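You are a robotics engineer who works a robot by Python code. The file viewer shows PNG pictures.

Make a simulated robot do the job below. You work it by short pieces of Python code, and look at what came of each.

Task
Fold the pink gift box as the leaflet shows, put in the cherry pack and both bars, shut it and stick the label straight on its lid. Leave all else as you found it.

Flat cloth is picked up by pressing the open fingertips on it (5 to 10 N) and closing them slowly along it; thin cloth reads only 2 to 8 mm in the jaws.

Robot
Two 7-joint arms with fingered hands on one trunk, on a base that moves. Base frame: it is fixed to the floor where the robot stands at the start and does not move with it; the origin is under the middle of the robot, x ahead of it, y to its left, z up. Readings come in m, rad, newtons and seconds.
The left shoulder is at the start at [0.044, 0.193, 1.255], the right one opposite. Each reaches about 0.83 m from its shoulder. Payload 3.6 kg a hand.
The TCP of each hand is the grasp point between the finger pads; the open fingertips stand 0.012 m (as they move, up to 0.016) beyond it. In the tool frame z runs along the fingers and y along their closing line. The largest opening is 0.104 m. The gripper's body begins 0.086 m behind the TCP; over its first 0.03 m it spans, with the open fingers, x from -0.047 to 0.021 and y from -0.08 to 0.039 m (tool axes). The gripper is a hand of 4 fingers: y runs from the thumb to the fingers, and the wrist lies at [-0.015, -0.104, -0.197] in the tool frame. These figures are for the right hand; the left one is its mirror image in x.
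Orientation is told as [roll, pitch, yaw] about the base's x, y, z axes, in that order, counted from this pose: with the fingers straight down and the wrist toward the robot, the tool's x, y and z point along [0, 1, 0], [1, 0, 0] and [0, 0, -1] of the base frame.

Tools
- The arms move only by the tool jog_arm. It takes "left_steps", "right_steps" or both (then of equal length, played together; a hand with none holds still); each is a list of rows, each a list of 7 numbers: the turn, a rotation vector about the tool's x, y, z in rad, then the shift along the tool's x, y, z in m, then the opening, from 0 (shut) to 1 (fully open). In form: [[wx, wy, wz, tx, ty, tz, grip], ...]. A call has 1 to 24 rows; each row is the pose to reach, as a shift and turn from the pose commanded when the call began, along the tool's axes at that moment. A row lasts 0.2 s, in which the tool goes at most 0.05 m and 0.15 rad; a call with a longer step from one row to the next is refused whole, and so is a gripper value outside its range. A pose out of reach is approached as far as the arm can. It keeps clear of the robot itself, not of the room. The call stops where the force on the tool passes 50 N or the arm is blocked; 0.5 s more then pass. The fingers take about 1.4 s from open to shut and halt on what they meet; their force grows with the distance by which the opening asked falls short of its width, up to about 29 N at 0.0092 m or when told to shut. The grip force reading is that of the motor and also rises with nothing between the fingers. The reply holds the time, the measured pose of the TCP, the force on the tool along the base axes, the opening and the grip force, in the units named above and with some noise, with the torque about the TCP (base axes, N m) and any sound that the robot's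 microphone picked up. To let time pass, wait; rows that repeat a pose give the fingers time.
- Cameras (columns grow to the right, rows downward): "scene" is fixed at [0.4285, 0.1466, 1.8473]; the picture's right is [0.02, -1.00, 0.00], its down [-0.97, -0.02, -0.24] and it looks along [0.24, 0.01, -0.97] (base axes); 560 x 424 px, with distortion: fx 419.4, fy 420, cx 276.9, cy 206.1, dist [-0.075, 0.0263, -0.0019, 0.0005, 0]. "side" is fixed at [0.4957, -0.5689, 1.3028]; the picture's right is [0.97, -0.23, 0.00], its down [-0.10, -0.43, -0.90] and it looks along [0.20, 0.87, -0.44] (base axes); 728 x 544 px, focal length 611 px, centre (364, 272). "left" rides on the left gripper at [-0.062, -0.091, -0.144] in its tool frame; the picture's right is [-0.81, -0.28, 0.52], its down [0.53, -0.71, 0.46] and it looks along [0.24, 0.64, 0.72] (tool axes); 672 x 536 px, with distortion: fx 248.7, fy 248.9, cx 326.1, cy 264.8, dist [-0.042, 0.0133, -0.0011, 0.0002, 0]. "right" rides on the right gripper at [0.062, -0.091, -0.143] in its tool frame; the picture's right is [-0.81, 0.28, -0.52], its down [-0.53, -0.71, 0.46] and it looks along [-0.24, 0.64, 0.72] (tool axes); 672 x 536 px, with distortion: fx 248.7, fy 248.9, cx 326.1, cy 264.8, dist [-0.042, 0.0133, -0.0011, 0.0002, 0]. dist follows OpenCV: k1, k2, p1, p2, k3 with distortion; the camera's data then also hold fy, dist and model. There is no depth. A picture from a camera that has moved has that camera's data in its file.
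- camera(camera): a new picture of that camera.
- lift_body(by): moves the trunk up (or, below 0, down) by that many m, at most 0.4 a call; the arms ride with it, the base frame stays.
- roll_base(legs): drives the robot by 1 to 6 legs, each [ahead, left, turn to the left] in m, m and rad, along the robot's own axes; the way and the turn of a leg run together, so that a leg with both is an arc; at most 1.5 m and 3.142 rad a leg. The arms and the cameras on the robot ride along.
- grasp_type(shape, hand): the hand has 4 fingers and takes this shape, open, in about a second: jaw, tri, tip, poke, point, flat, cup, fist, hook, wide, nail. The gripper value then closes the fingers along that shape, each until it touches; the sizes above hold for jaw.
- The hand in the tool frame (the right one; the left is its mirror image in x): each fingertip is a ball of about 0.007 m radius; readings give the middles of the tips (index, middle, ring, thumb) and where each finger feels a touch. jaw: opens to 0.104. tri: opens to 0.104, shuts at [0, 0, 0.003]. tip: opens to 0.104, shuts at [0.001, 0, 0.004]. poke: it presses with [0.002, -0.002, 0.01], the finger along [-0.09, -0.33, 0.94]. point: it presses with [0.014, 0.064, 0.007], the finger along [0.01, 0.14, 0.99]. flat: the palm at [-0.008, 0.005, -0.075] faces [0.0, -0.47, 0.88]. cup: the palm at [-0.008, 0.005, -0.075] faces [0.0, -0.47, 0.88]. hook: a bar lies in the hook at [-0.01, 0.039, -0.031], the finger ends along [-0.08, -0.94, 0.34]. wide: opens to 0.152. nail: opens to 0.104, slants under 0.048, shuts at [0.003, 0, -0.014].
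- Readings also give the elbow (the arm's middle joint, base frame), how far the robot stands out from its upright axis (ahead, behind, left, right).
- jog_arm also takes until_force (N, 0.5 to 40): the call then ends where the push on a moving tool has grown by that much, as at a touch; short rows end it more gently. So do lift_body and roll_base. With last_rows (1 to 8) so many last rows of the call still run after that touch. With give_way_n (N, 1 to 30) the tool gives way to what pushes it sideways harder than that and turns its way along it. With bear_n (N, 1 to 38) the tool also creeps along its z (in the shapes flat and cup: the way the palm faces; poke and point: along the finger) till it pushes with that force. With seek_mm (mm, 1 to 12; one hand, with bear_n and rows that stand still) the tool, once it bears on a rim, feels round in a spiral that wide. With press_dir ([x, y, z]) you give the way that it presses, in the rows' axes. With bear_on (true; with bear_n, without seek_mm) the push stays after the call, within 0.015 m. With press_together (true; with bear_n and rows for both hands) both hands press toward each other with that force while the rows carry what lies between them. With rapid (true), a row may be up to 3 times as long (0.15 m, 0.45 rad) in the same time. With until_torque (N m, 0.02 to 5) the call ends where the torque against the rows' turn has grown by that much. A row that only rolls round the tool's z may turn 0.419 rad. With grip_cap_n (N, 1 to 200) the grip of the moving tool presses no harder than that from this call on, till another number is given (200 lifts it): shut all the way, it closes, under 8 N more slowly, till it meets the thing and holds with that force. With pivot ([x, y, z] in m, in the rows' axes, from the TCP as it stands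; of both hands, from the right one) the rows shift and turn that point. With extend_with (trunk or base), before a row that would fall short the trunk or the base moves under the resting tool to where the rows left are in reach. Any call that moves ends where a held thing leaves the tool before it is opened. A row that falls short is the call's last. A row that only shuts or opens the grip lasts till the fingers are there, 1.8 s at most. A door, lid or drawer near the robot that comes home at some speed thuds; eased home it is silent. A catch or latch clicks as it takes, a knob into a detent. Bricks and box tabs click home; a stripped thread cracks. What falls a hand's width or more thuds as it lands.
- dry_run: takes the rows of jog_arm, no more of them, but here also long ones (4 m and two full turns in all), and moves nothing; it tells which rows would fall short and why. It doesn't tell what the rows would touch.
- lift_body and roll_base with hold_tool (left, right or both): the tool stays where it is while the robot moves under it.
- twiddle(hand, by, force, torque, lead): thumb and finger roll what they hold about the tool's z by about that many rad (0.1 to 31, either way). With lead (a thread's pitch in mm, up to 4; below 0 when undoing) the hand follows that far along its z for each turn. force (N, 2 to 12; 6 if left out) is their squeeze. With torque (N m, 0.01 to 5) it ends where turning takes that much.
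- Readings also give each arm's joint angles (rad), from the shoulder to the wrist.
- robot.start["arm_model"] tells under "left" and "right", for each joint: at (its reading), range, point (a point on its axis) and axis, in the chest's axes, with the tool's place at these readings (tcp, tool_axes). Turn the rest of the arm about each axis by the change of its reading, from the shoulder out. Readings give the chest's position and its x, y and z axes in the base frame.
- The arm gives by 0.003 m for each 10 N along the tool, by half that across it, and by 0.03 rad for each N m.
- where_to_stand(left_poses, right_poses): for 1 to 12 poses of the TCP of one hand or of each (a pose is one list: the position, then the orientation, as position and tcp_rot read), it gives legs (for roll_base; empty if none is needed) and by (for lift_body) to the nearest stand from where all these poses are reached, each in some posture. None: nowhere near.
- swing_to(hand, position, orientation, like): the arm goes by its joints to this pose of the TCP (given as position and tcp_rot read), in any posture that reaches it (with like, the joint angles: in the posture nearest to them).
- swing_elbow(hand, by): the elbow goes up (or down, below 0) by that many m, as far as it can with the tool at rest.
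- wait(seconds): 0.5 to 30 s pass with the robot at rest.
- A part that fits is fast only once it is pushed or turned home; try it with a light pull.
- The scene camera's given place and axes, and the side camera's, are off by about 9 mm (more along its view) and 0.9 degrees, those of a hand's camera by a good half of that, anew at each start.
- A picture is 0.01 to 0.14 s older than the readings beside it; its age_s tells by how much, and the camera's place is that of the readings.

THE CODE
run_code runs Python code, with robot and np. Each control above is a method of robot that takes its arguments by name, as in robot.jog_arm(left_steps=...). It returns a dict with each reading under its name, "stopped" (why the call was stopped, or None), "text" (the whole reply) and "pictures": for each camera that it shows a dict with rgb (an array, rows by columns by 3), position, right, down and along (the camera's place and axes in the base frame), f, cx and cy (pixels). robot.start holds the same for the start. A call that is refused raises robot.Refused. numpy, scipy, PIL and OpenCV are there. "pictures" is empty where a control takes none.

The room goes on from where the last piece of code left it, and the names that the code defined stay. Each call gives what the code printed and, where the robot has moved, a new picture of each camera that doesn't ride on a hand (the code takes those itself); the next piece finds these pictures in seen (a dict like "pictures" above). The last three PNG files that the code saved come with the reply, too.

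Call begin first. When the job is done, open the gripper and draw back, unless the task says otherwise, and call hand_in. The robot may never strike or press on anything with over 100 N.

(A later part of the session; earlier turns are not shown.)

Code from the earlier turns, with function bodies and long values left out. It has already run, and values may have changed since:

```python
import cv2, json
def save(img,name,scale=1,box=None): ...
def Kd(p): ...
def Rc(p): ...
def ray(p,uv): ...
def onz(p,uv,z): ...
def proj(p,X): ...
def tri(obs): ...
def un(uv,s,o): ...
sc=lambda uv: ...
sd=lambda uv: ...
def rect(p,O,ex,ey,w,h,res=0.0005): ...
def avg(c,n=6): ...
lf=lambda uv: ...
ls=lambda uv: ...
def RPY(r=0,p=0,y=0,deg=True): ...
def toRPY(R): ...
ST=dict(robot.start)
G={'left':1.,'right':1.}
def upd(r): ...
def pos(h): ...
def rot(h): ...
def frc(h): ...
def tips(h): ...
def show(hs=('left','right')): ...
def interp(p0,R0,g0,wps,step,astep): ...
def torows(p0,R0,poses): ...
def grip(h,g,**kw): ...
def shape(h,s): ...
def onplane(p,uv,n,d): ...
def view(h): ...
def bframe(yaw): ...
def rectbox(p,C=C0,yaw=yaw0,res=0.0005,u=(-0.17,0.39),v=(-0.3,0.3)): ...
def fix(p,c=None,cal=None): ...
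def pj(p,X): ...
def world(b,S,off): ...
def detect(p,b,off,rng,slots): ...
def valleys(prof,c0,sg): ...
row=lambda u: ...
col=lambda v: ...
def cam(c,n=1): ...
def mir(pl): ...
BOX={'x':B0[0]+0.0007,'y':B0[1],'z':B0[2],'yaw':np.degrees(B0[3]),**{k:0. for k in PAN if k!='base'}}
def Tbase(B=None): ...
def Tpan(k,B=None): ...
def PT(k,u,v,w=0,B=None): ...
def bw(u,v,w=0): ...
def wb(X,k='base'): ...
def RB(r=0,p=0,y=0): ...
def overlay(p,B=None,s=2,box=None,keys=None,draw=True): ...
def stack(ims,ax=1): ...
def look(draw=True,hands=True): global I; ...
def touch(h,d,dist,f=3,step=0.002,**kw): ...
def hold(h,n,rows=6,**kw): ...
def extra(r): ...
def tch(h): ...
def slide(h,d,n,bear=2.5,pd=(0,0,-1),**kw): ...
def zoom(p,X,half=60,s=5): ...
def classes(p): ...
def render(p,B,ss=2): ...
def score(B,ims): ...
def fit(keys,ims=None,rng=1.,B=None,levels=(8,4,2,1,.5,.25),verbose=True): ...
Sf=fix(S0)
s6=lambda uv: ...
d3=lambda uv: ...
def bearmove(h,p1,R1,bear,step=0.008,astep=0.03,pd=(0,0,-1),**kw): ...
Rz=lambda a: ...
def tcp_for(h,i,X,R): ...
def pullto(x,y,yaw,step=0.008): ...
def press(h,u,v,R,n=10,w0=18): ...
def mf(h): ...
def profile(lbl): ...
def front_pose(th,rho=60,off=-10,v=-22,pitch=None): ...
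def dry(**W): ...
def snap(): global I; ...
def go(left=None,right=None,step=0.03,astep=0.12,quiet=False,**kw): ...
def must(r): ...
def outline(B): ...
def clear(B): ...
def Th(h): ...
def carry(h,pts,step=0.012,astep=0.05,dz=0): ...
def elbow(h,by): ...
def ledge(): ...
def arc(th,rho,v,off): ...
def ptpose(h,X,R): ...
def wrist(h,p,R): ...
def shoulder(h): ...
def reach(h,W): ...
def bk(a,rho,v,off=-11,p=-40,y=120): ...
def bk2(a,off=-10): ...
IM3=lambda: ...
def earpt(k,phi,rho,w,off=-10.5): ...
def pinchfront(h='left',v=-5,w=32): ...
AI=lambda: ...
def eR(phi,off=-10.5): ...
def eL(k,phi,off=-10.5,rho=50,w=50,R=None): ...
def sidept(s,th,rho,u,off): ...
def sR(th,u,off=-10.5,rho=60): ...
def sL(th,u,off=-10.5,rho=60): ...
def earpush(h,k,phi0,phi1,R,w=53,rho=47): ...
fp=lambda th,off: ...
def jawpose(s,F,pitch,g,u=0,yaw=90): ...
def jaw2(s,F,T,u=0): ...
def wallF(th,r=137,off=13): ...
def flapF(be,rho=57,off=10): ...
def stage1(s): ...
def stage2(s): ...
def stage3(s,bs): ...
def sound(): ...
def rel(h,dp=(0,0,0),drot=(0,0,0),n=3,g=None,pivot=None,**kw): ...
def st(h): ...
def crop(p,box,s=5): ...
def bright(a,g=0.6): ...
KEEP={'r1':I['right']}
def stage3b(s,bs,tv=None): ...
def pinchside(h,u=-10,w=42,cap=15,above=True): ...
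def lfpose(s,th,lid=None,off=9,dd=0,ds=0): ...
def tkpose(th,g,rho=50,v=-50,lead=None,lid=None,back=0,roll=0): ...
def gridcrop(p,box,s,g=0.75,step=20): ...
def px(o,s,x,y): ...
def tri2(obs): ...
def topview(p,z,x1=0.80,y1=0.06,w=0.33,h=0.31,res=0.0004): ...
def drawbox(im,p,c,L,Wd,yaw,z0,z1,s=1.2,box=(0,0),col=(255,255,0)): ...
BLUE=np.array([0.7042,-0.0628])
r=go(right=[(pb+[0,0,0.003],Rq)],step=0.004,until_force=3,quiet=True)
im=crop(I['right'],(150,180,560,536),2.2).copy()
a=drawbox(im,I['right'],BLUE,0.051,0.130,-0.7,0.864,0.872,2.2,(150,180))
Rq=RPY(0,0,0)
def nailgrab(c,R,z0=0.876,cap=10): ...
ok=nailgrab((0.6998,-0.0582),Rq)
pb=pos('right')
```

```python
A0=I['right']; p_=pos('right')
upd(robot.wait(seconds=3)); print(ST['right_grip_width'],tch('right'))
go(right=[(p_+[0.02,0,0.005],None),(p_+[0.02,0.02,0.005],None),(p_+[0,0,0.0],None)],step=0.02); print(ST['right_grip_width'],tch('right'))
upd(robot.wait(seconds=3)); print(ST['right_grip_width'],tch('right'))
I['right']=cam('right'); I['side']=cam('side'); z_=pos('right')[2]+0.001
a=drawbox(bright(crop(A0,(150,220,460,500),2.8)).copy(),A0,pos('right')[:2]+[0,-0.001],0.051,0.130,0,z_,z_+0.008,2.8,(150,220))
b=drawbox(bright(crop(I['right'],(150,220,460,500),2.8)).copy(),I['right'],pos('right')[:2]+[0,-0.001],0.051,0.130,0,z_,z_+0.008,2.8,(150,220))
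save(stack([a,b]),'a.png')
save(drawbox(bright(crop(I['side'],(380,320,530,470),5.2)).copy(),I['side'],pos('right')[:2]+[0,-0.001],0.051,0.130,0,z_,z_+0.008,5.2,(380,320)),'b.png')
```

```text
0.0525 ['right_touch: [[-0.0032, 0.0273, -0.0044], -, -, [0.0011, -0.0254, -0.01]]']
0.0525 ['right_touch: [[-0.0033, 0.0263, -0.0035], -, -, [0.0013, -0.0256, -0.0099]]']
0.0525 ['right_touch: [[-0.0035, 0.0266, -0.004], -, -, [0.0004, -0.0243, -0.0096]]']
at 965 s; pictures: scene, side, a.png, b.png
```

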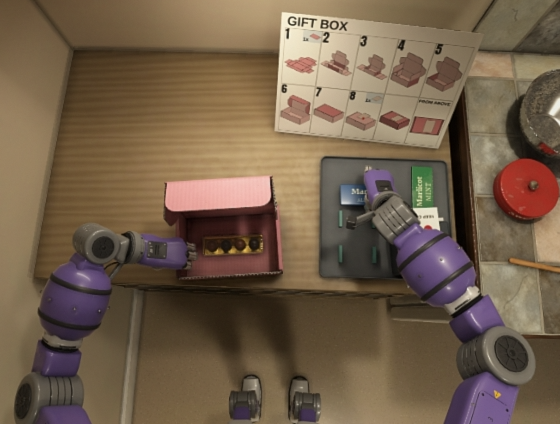

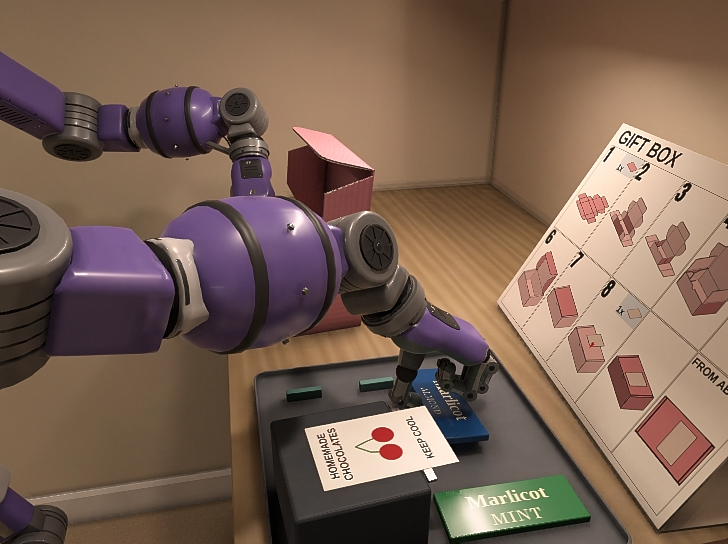

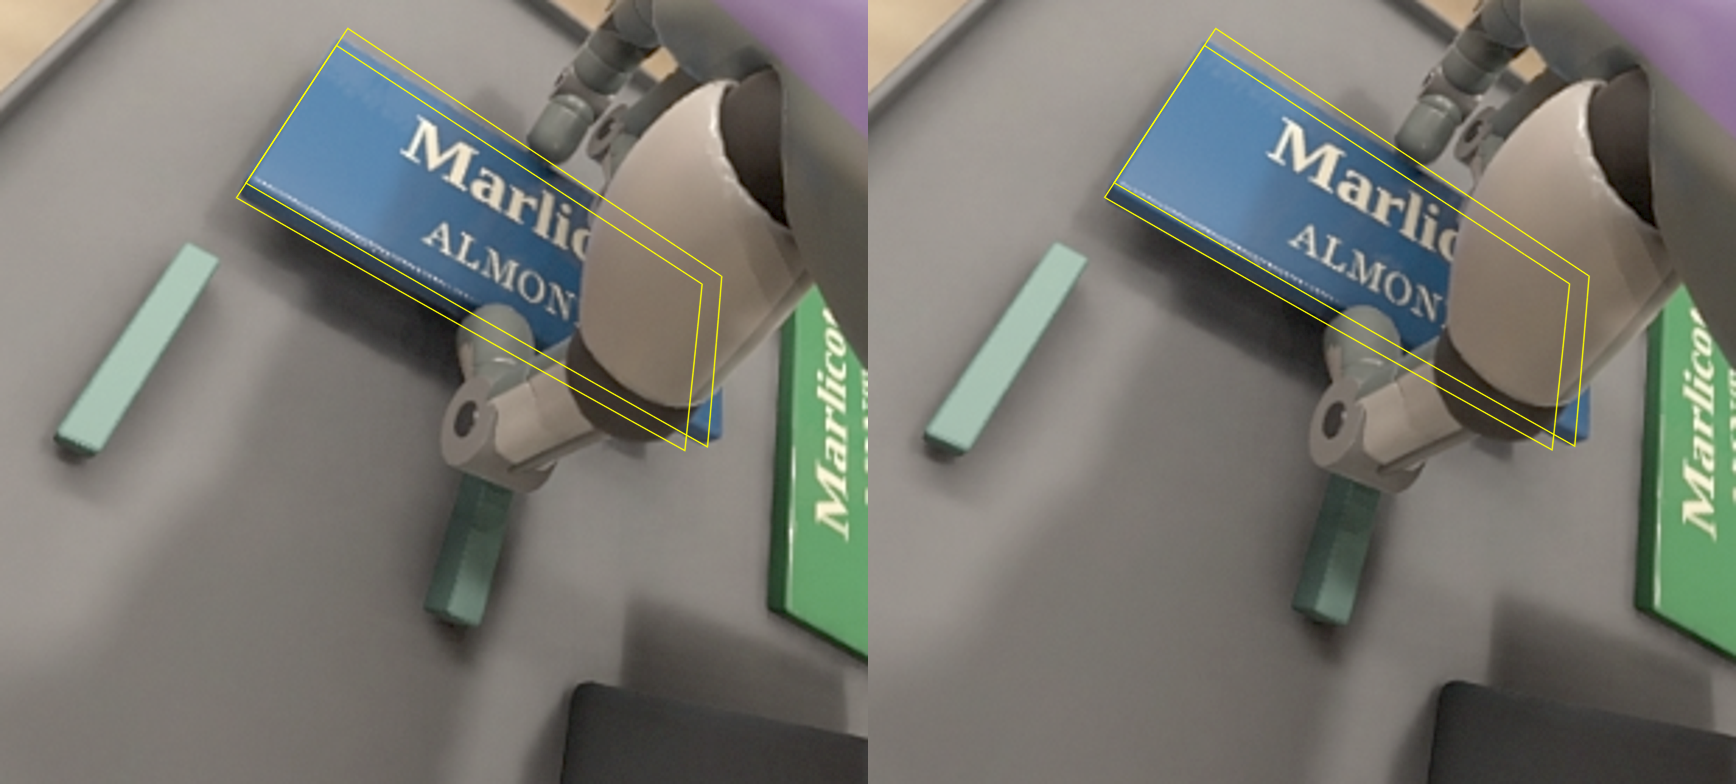

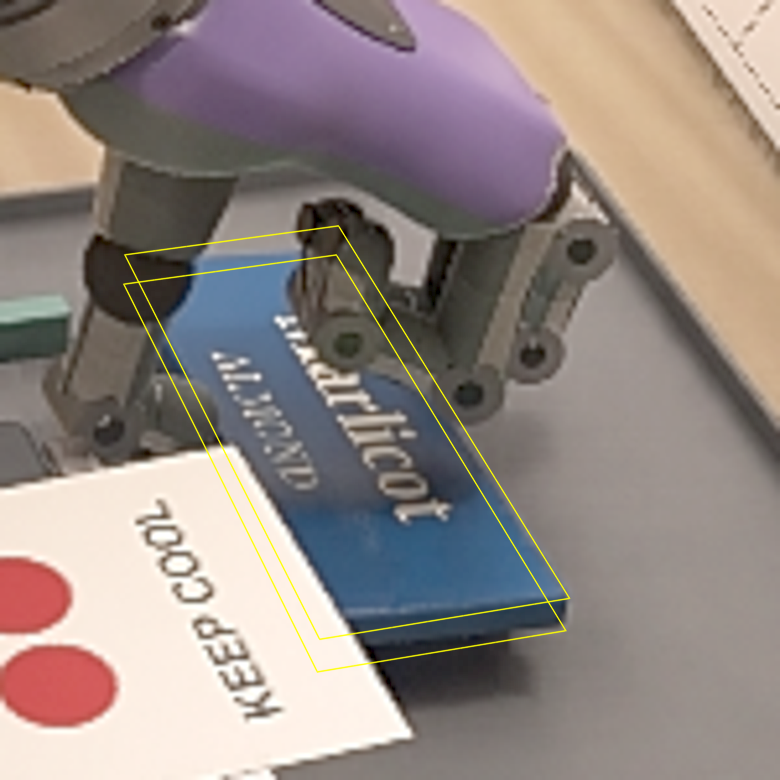

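```python
def boxview(p,w,res=0.0003,U=100,V=130,g=0.6):
    R=Rz(BOX['yaw']); a=bright(rect(p,bw(U,V,w),-R[:,1],-R[:,0],2*V/1000,2*U/1000,res),g).copy()
    for v in range(-120,121,20):
        X=int(round((V-v)/1000/res)); cv2.line(a,(X,0),(X,8 if v else a.shape[0]),(0,255,255),1); cv2.putText(a,'%d'%v,(X-12,20),0,0.38,(0,255,255),1)
    for u in range(-80,81,20):
        Y=int(round((U-u)/1000/res)); cv2.line(a,(0,Y),(8 if u else a.shape[1],Y),(0,255,255),1); cv2.putText(a,'%d'%u,(10,Y+4),0,0.38,(0,255,255),1)
    return a
snap(); fit(['x','y','yaw'],AI(),levels=(1,.5))
save(stack([boxview(I['scene'],14),boxview(KEEP['in1'],14)]),'a.png')
must(go(right=[(np.array([0.70,-0.045,0.93]),Rq),(np.array([0.68,-0.01,0.975]),RPY(0,-3,0)),(bw(-70,-200,105),RB(0,-4,0))],step=0.015)); print(ST['right_grip_width'],tch('right'))
```

```text
{'x': 0.573, 'y': 0.2648, 'yaw': 4.4}
0.0525 ['right_touch: [[-0.0037, 0.0271, -0.0036], -, -, [0.0007, -0.025, -0.0096]]']
at 969 s; pictures: scene, side, a.png
```

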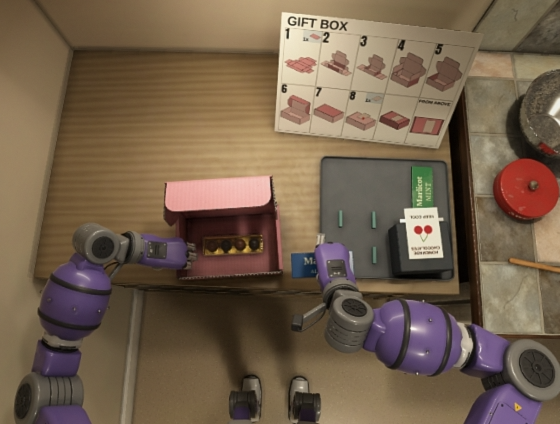

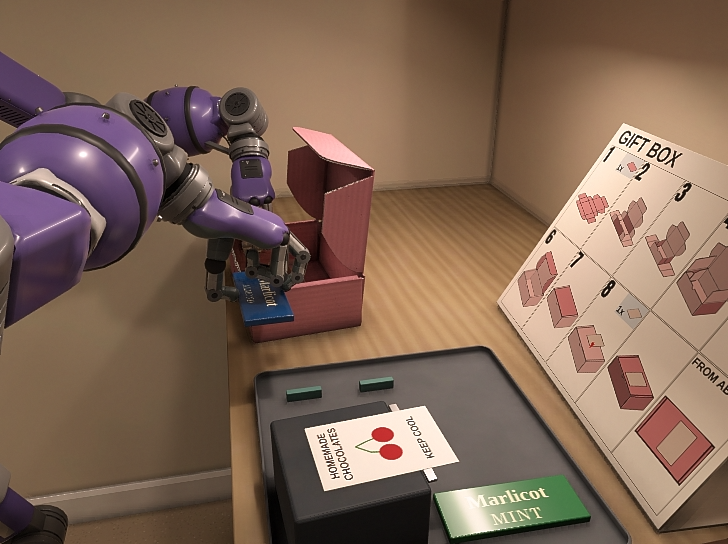

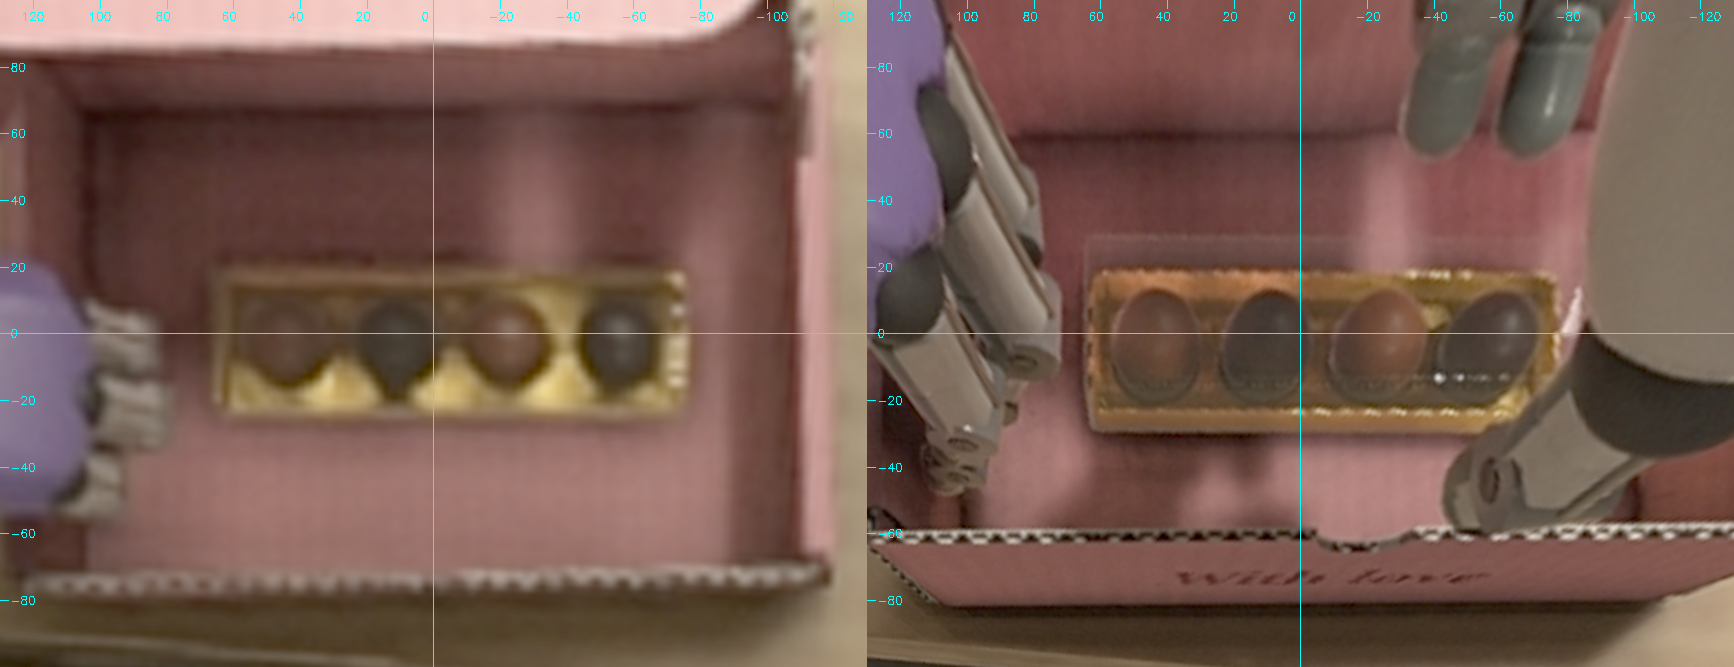

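```python
Rb=RB(0,-4,0)
must(go(right=[(bw(-68,-60,100),Rb),(bw(-45,-12,97),Rb),(bw(-15,-9,93),Rb)],step=0.012,until_force=3)); print(ST['right_grip_width'],tch('right'))
must(go(right=[(bw(-4,-7,80),Rb),(bw(-3,-6.5,40),Rb)],step=0.008,until_force=3))
r=touch('right',[0,0,-1],0.014,1.2,0.0007,quiet=True); print(r['stopped'],wb(pos('right')).round(1),mf('right'),tch('right'))
look(False)
```

```text
0.052 ['right_touch: [[-0.0041, 0.0264, -0.0053], -, -, [0.0004, -0.0262, -0.0087]]']
stopped in row 18 (right hand): the force on the tool changed by as much as was asked; the commanded pose now lies on the row's line, as far along as the tool got [-1.5 -5.7 29.4] [-0.25 -0.2   0.19] ['right_touch: [[-0.0024, 0.0268, -0.0049], -, -, [0.0014, -0.0245, -0.0099]]']
at 986 s; pictures: scene, side, a.png, b.png
```

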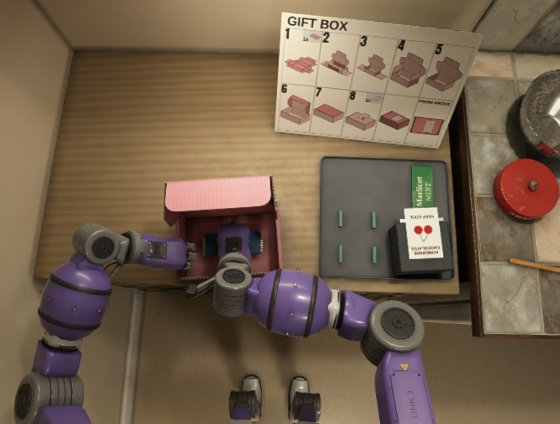

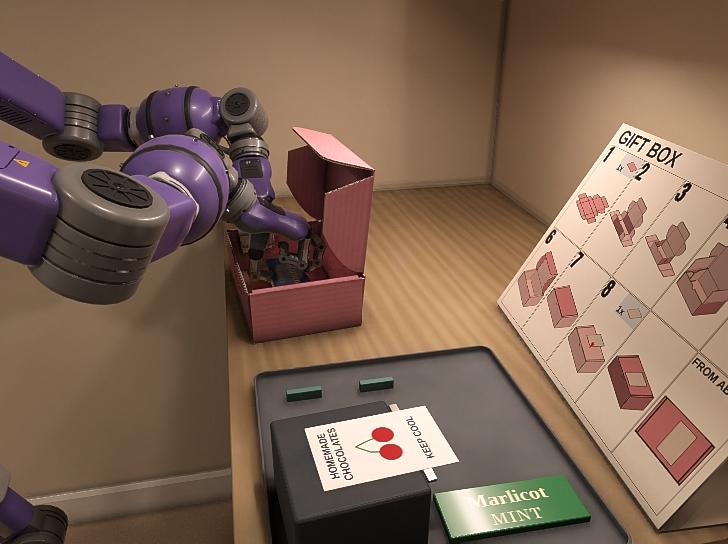

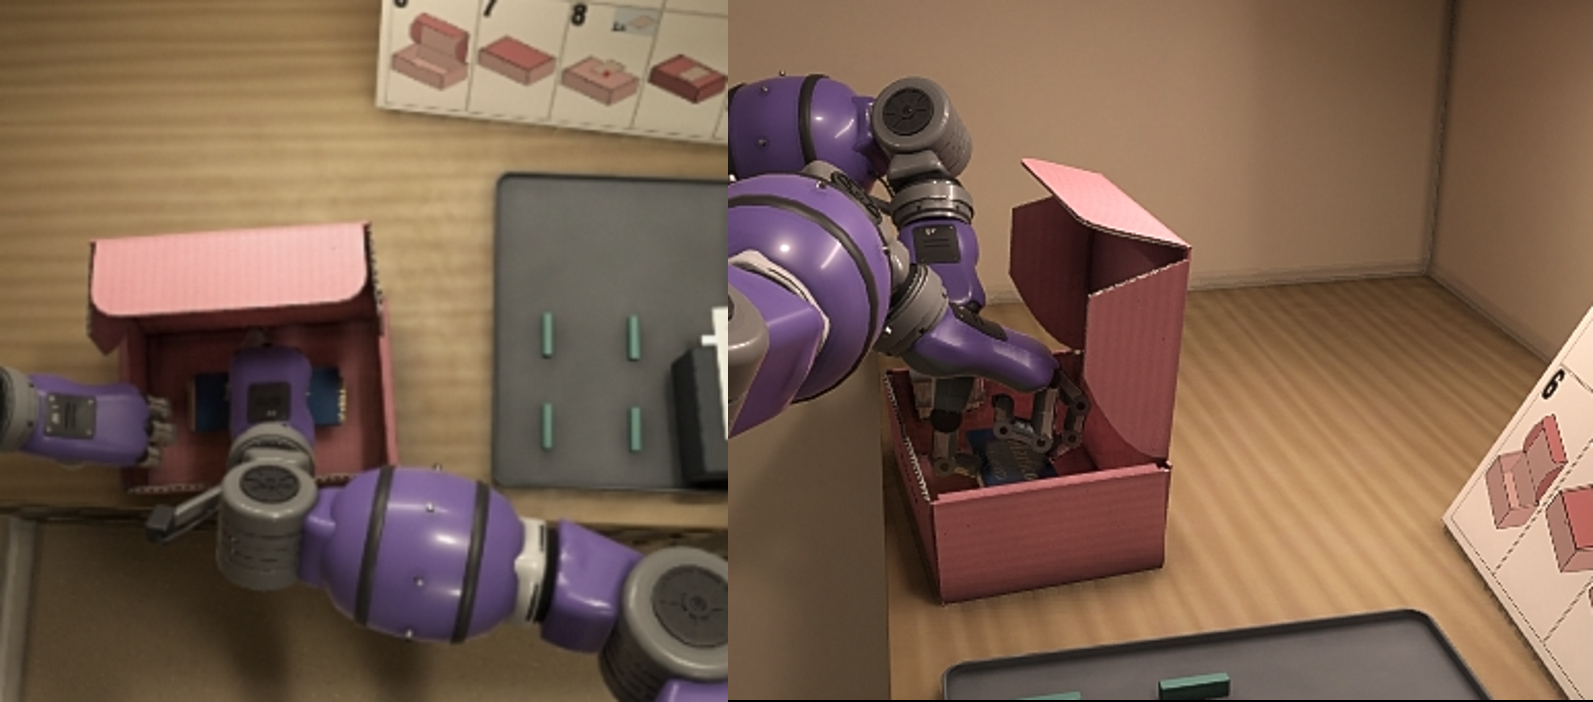

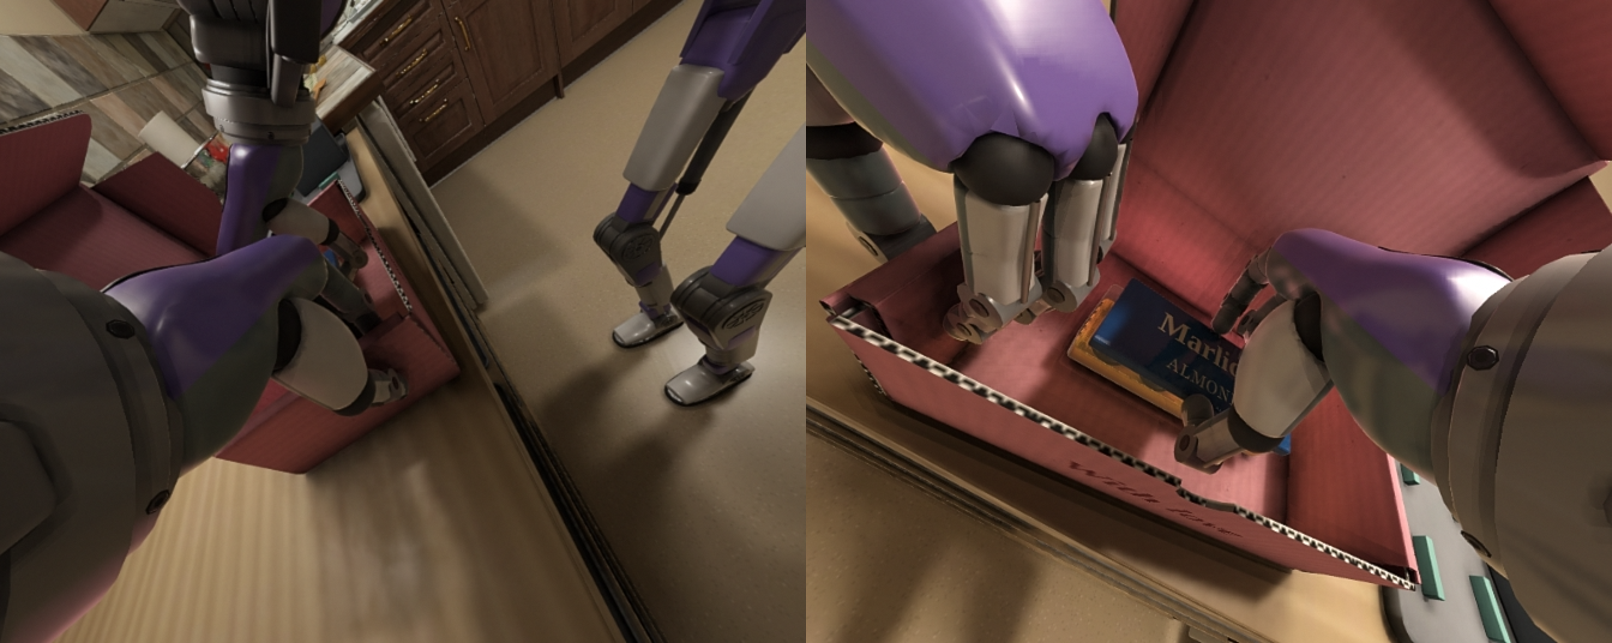

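```python
grip('right',0.6); print(tch('right'))
must(go(right=[(bw(-2,-6,60),Rb),(bw(-14,-9,95),Rb),(bw(-45,-12,100),Rb)],step=0.012,until_force=3))
KEEP['in2']=cam('right')
must(go(right=[(bw(-72,-70,105),Rb),(bw(-72,-200,112),Rb),(np.array([0.62,-0.03,1.03]),RPY(0,0,30))],step=0.025))
grip('left',0.35)
must(go(left=[(pos('left')+[0,0,0.06],None),(pos('left')+[-0.03,0.07,0.09],RPY(0,-10,-60))],step=0.015,until_force=4)); print(ledge())
snap(); fit(['x','y','yaw','lid'],AI(),levels=(2,1,.5))
save(stack([boxview(I['scene'],38),boxview(KEEP['in2'],38)]),'a.png')
save(stack([gridcrop(KEEP['r4'],(330,380,560,536),3.5),gridcrop(Sf,(450,120,560,260),4)]),'b.png')
```

```text
[]
0.699
{'x': 0.573, 'y': 0.2648, 'yaw': 4.7, 'lid': -2.5}
at 1003 s; pictures: scene, side, a.png, b.png
```

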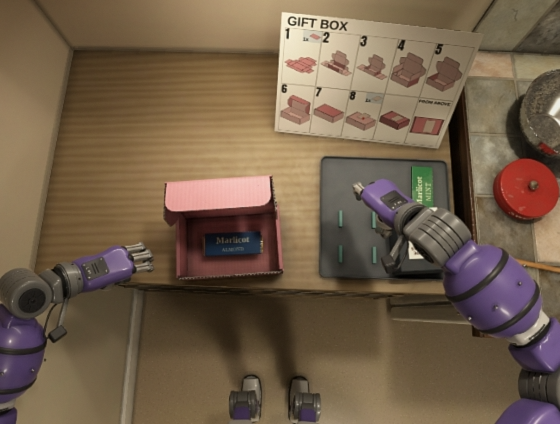

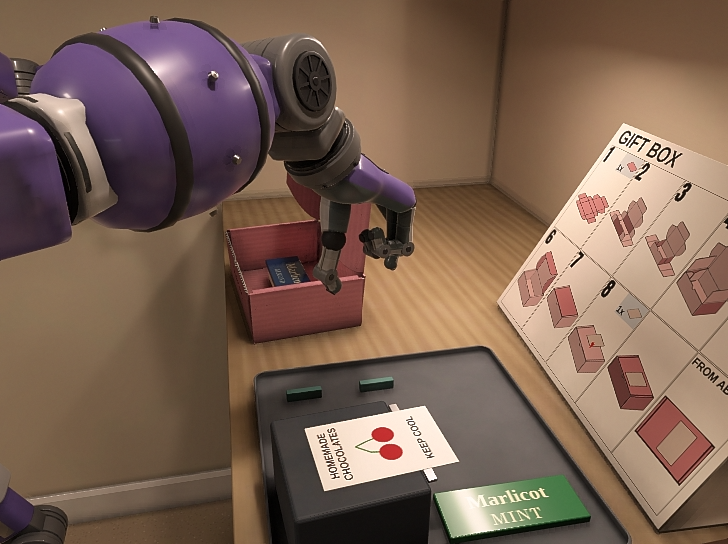

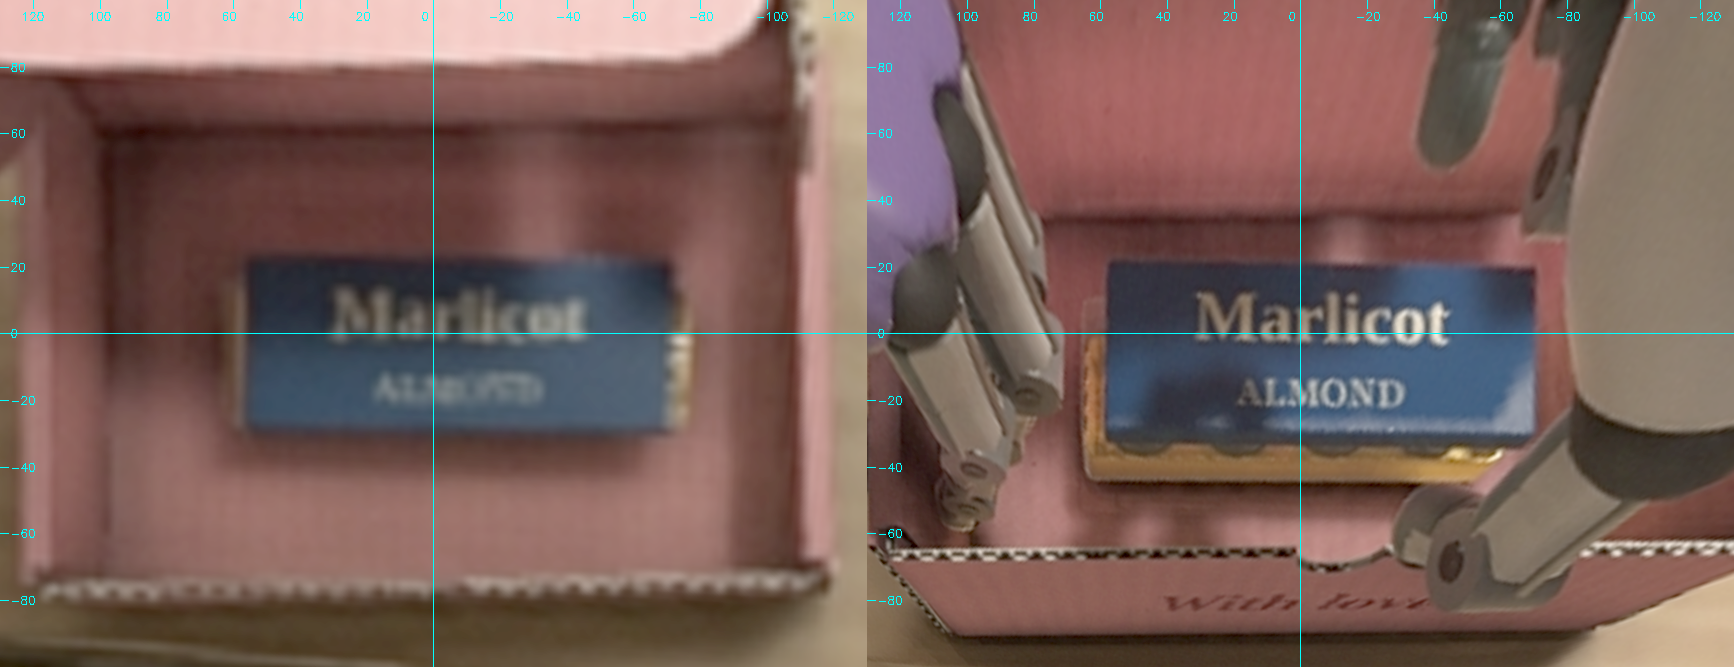

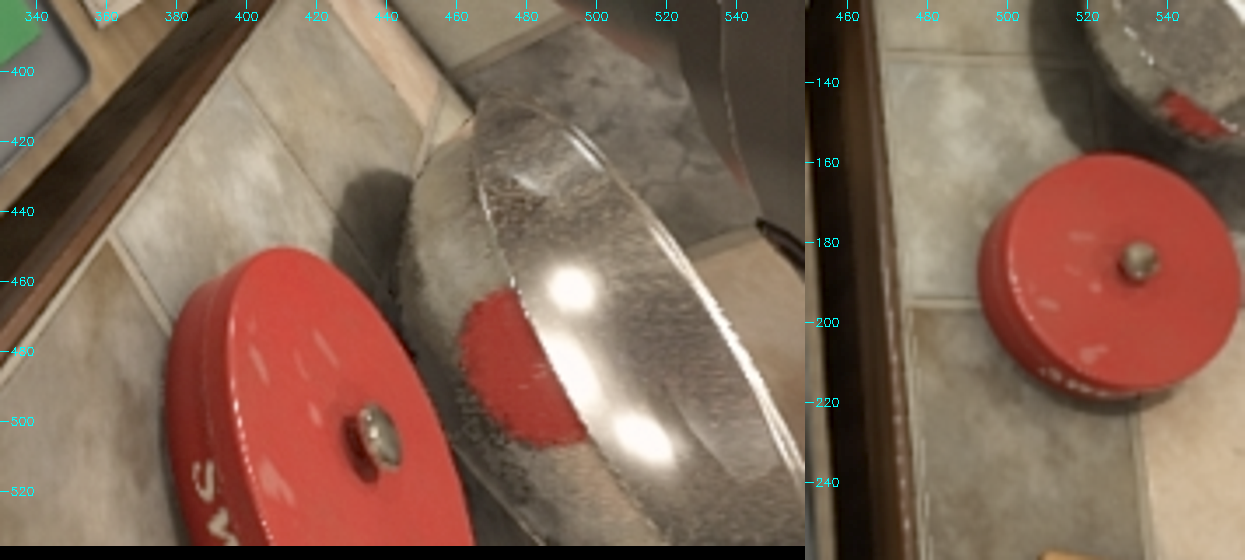

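```python
print(tri([(KEEP['r4'],(438,504)),(Sf,(533,184.5))])); print(tri([(KEEP['r4'],(360,447)),(Sf,(476.5,195.5))]))
upd(robot.roll_base(legs=[[0.11,-0.13,0]],hold_tool='right')); print(ST['robot x, y, heading'],ledge()); show()
GREEN=np.array([0.7145,-0.2000]); Rg=RPY(0,0,88.2)
W=[(np.array([0.70,-0.15,1.03]),RPY(0,0,70)),(np.array([*GREEN,1.0]),Rg),(np.array([*GREEN,0.863]),Rg)]
reach('right',W); dry(right=W)
```

```text
(array([ 0.7075, -0.4232,  0.969 ]), [0.00045120935509977955, 0.00045120935509986205])
(array([ 0.6939, -0.3134,  0.9131]), [0.002189530108453459, 0.0021895301084533707])
[0.1763, 0.0216, -0.002] 0.569
left p [0.6004 0.3104 0.9956] rpy [  0.1 -10.  -60.2] F [ 0.2 -0.3  0.2] w 0.0369 gf 0.0 elb [0.2658, 0.4915, 1.1221]
right p [ 0.6195 -0.0306  1.0289] rpy [ 0.5 -0.1 30. ] F [ 0.3 -0.4 -0.3] w 0.0627 gf 0.0 elb [0.4554, -0.3719, 1.1898]
wrist dist [0.466, 0.526, 0.558]
every row is in reach
right fingertips at the last pose, as now bent (base frame): [[0.716, -0.162, 0.867], [0.723, -0.204, 0.911], [0.739, -0.207, 0.919], [0.713, -0.239, 0.868]]
at 1012 s; pictures: scene, side
```

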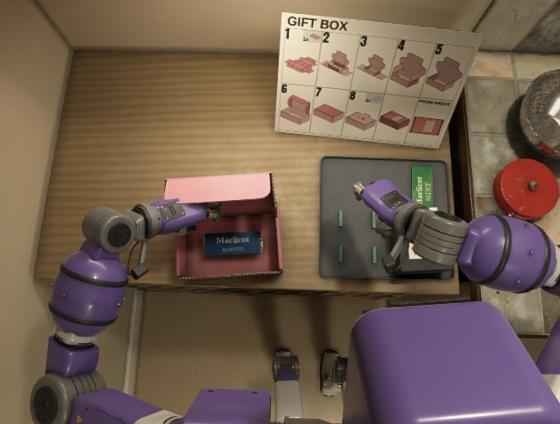

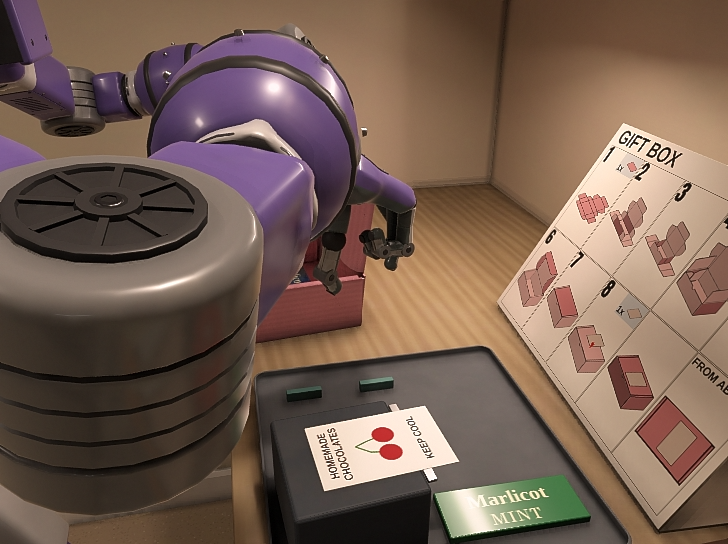

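```python
print(wb(tips('left')).round(0),tch('left'),mf('left'))
look(True)
save(stack([bright(crop(I['scene'],(140,150,300,295),5.5))]),'c.png')
```

```text
[[ 37.  18. 132.]
 [ 52.  25. 132.]
 [ 68.  33. 136.]
 [ 21.  66. 125.]] [] [ 0.29  0.25 -0.56]
at 1012 s; pictures: scene, side, a.png, b.png, c.png
```

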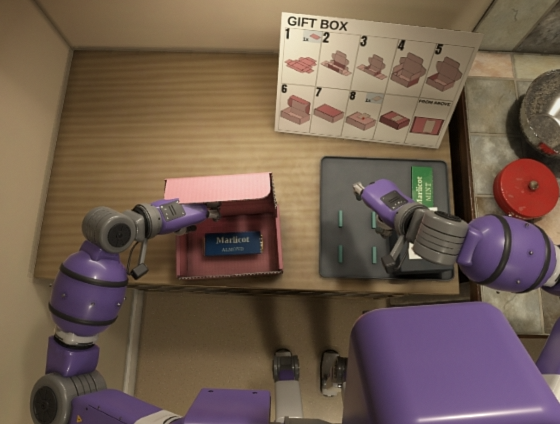

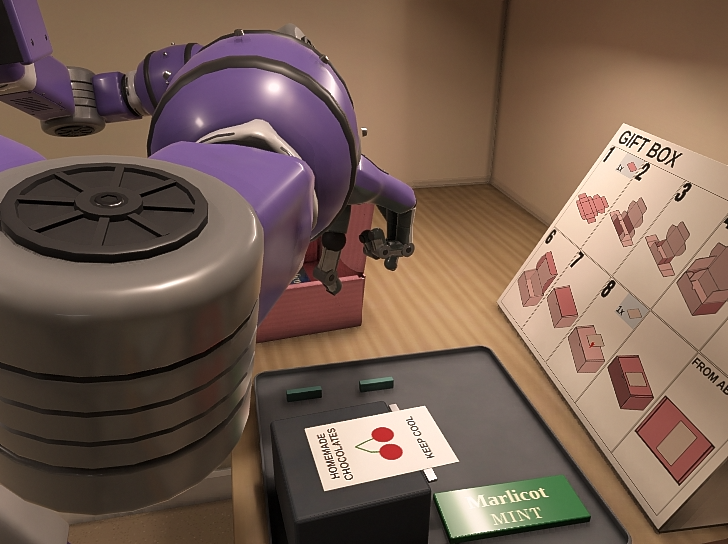

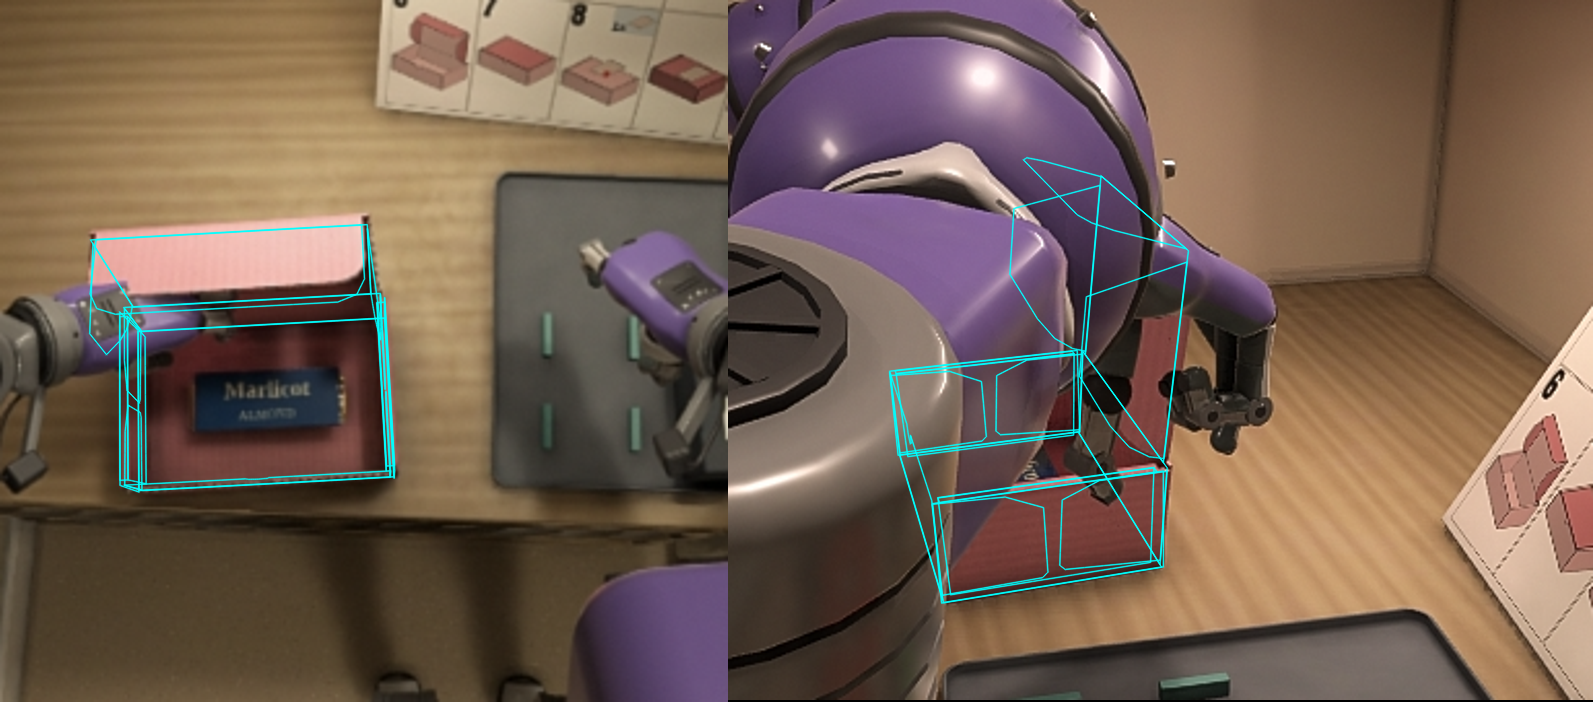

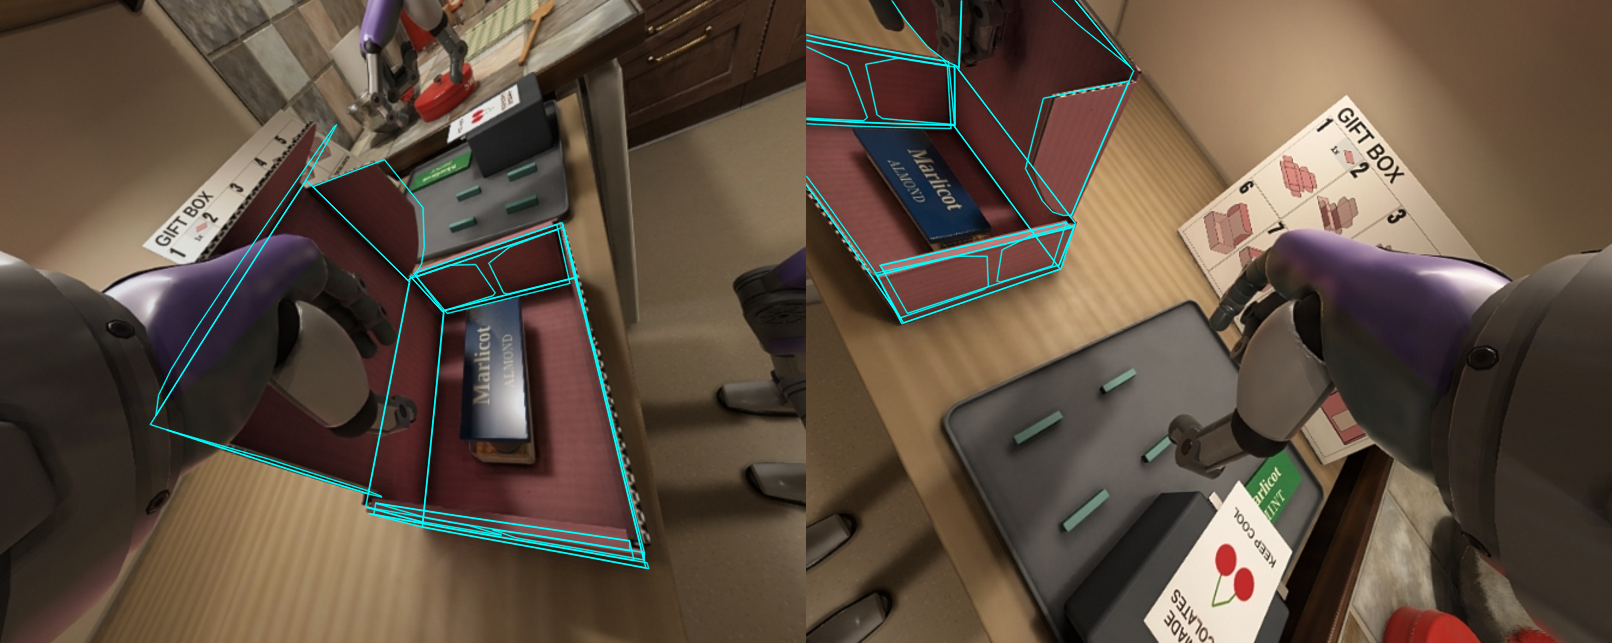

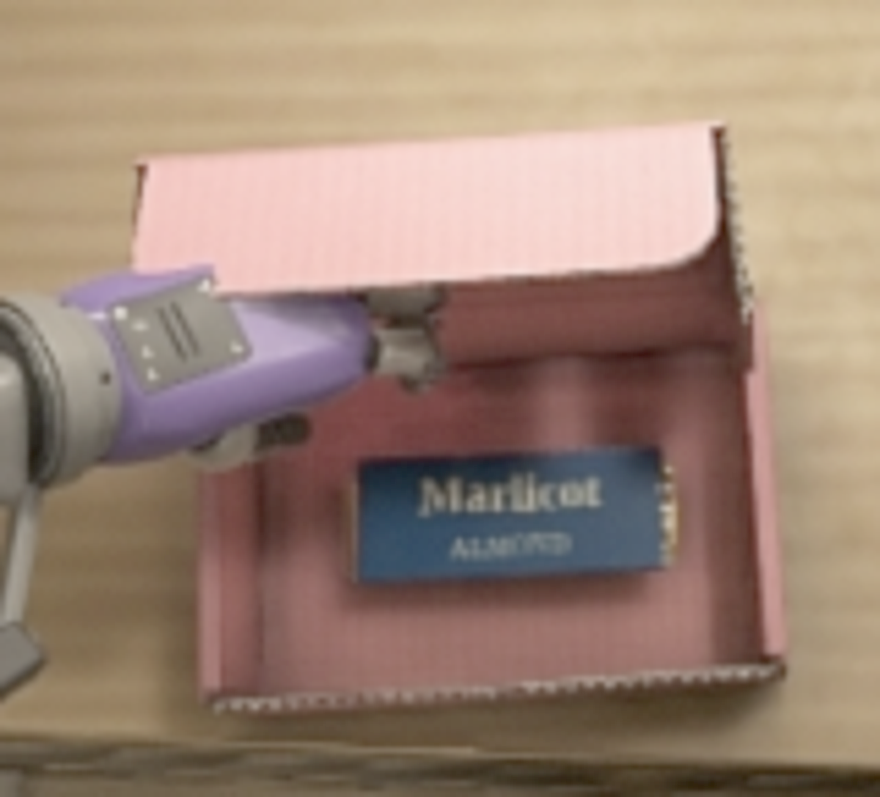

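```python
must(go(left=[(pos('left')+[-0.04,0,-0.002],None),(pos('left')+[-0.115,0.0,0.0],None)],step=0.008,until_force=3))
dry(left=[(np.array([0.47,0.44,1.03]),RPY(0,-10,-45))])
must(go(left=[(np.array([0.47,0.44,1.03]),RPY(0,-10,-45))],step=0.02)); print(ledge())
must(go(right=W[:2],step=0.025)); grip('right',0.58)
snap(); BOX['tuck']=68; fit(['x','y','yaw','lid','tuck'],AI(),levels=(2,1,.5))
look(True)
```

```text
every row is in reach
left fingertips at the last pose, as now bent (base frame): [[0.483, 0.418, 1.029], [0.495, 0.43, 1.029], [0.507, 0.442, 1.033], [0.452, 0.458, 1.021]]
0.625
{'x': 0.577, 'y': 0.2648, 'yaw': 5.3, 'lid': -2.5, 'tuck': 70.0}
at 1022 s; pictures: scene, side, a.png, b.png
```

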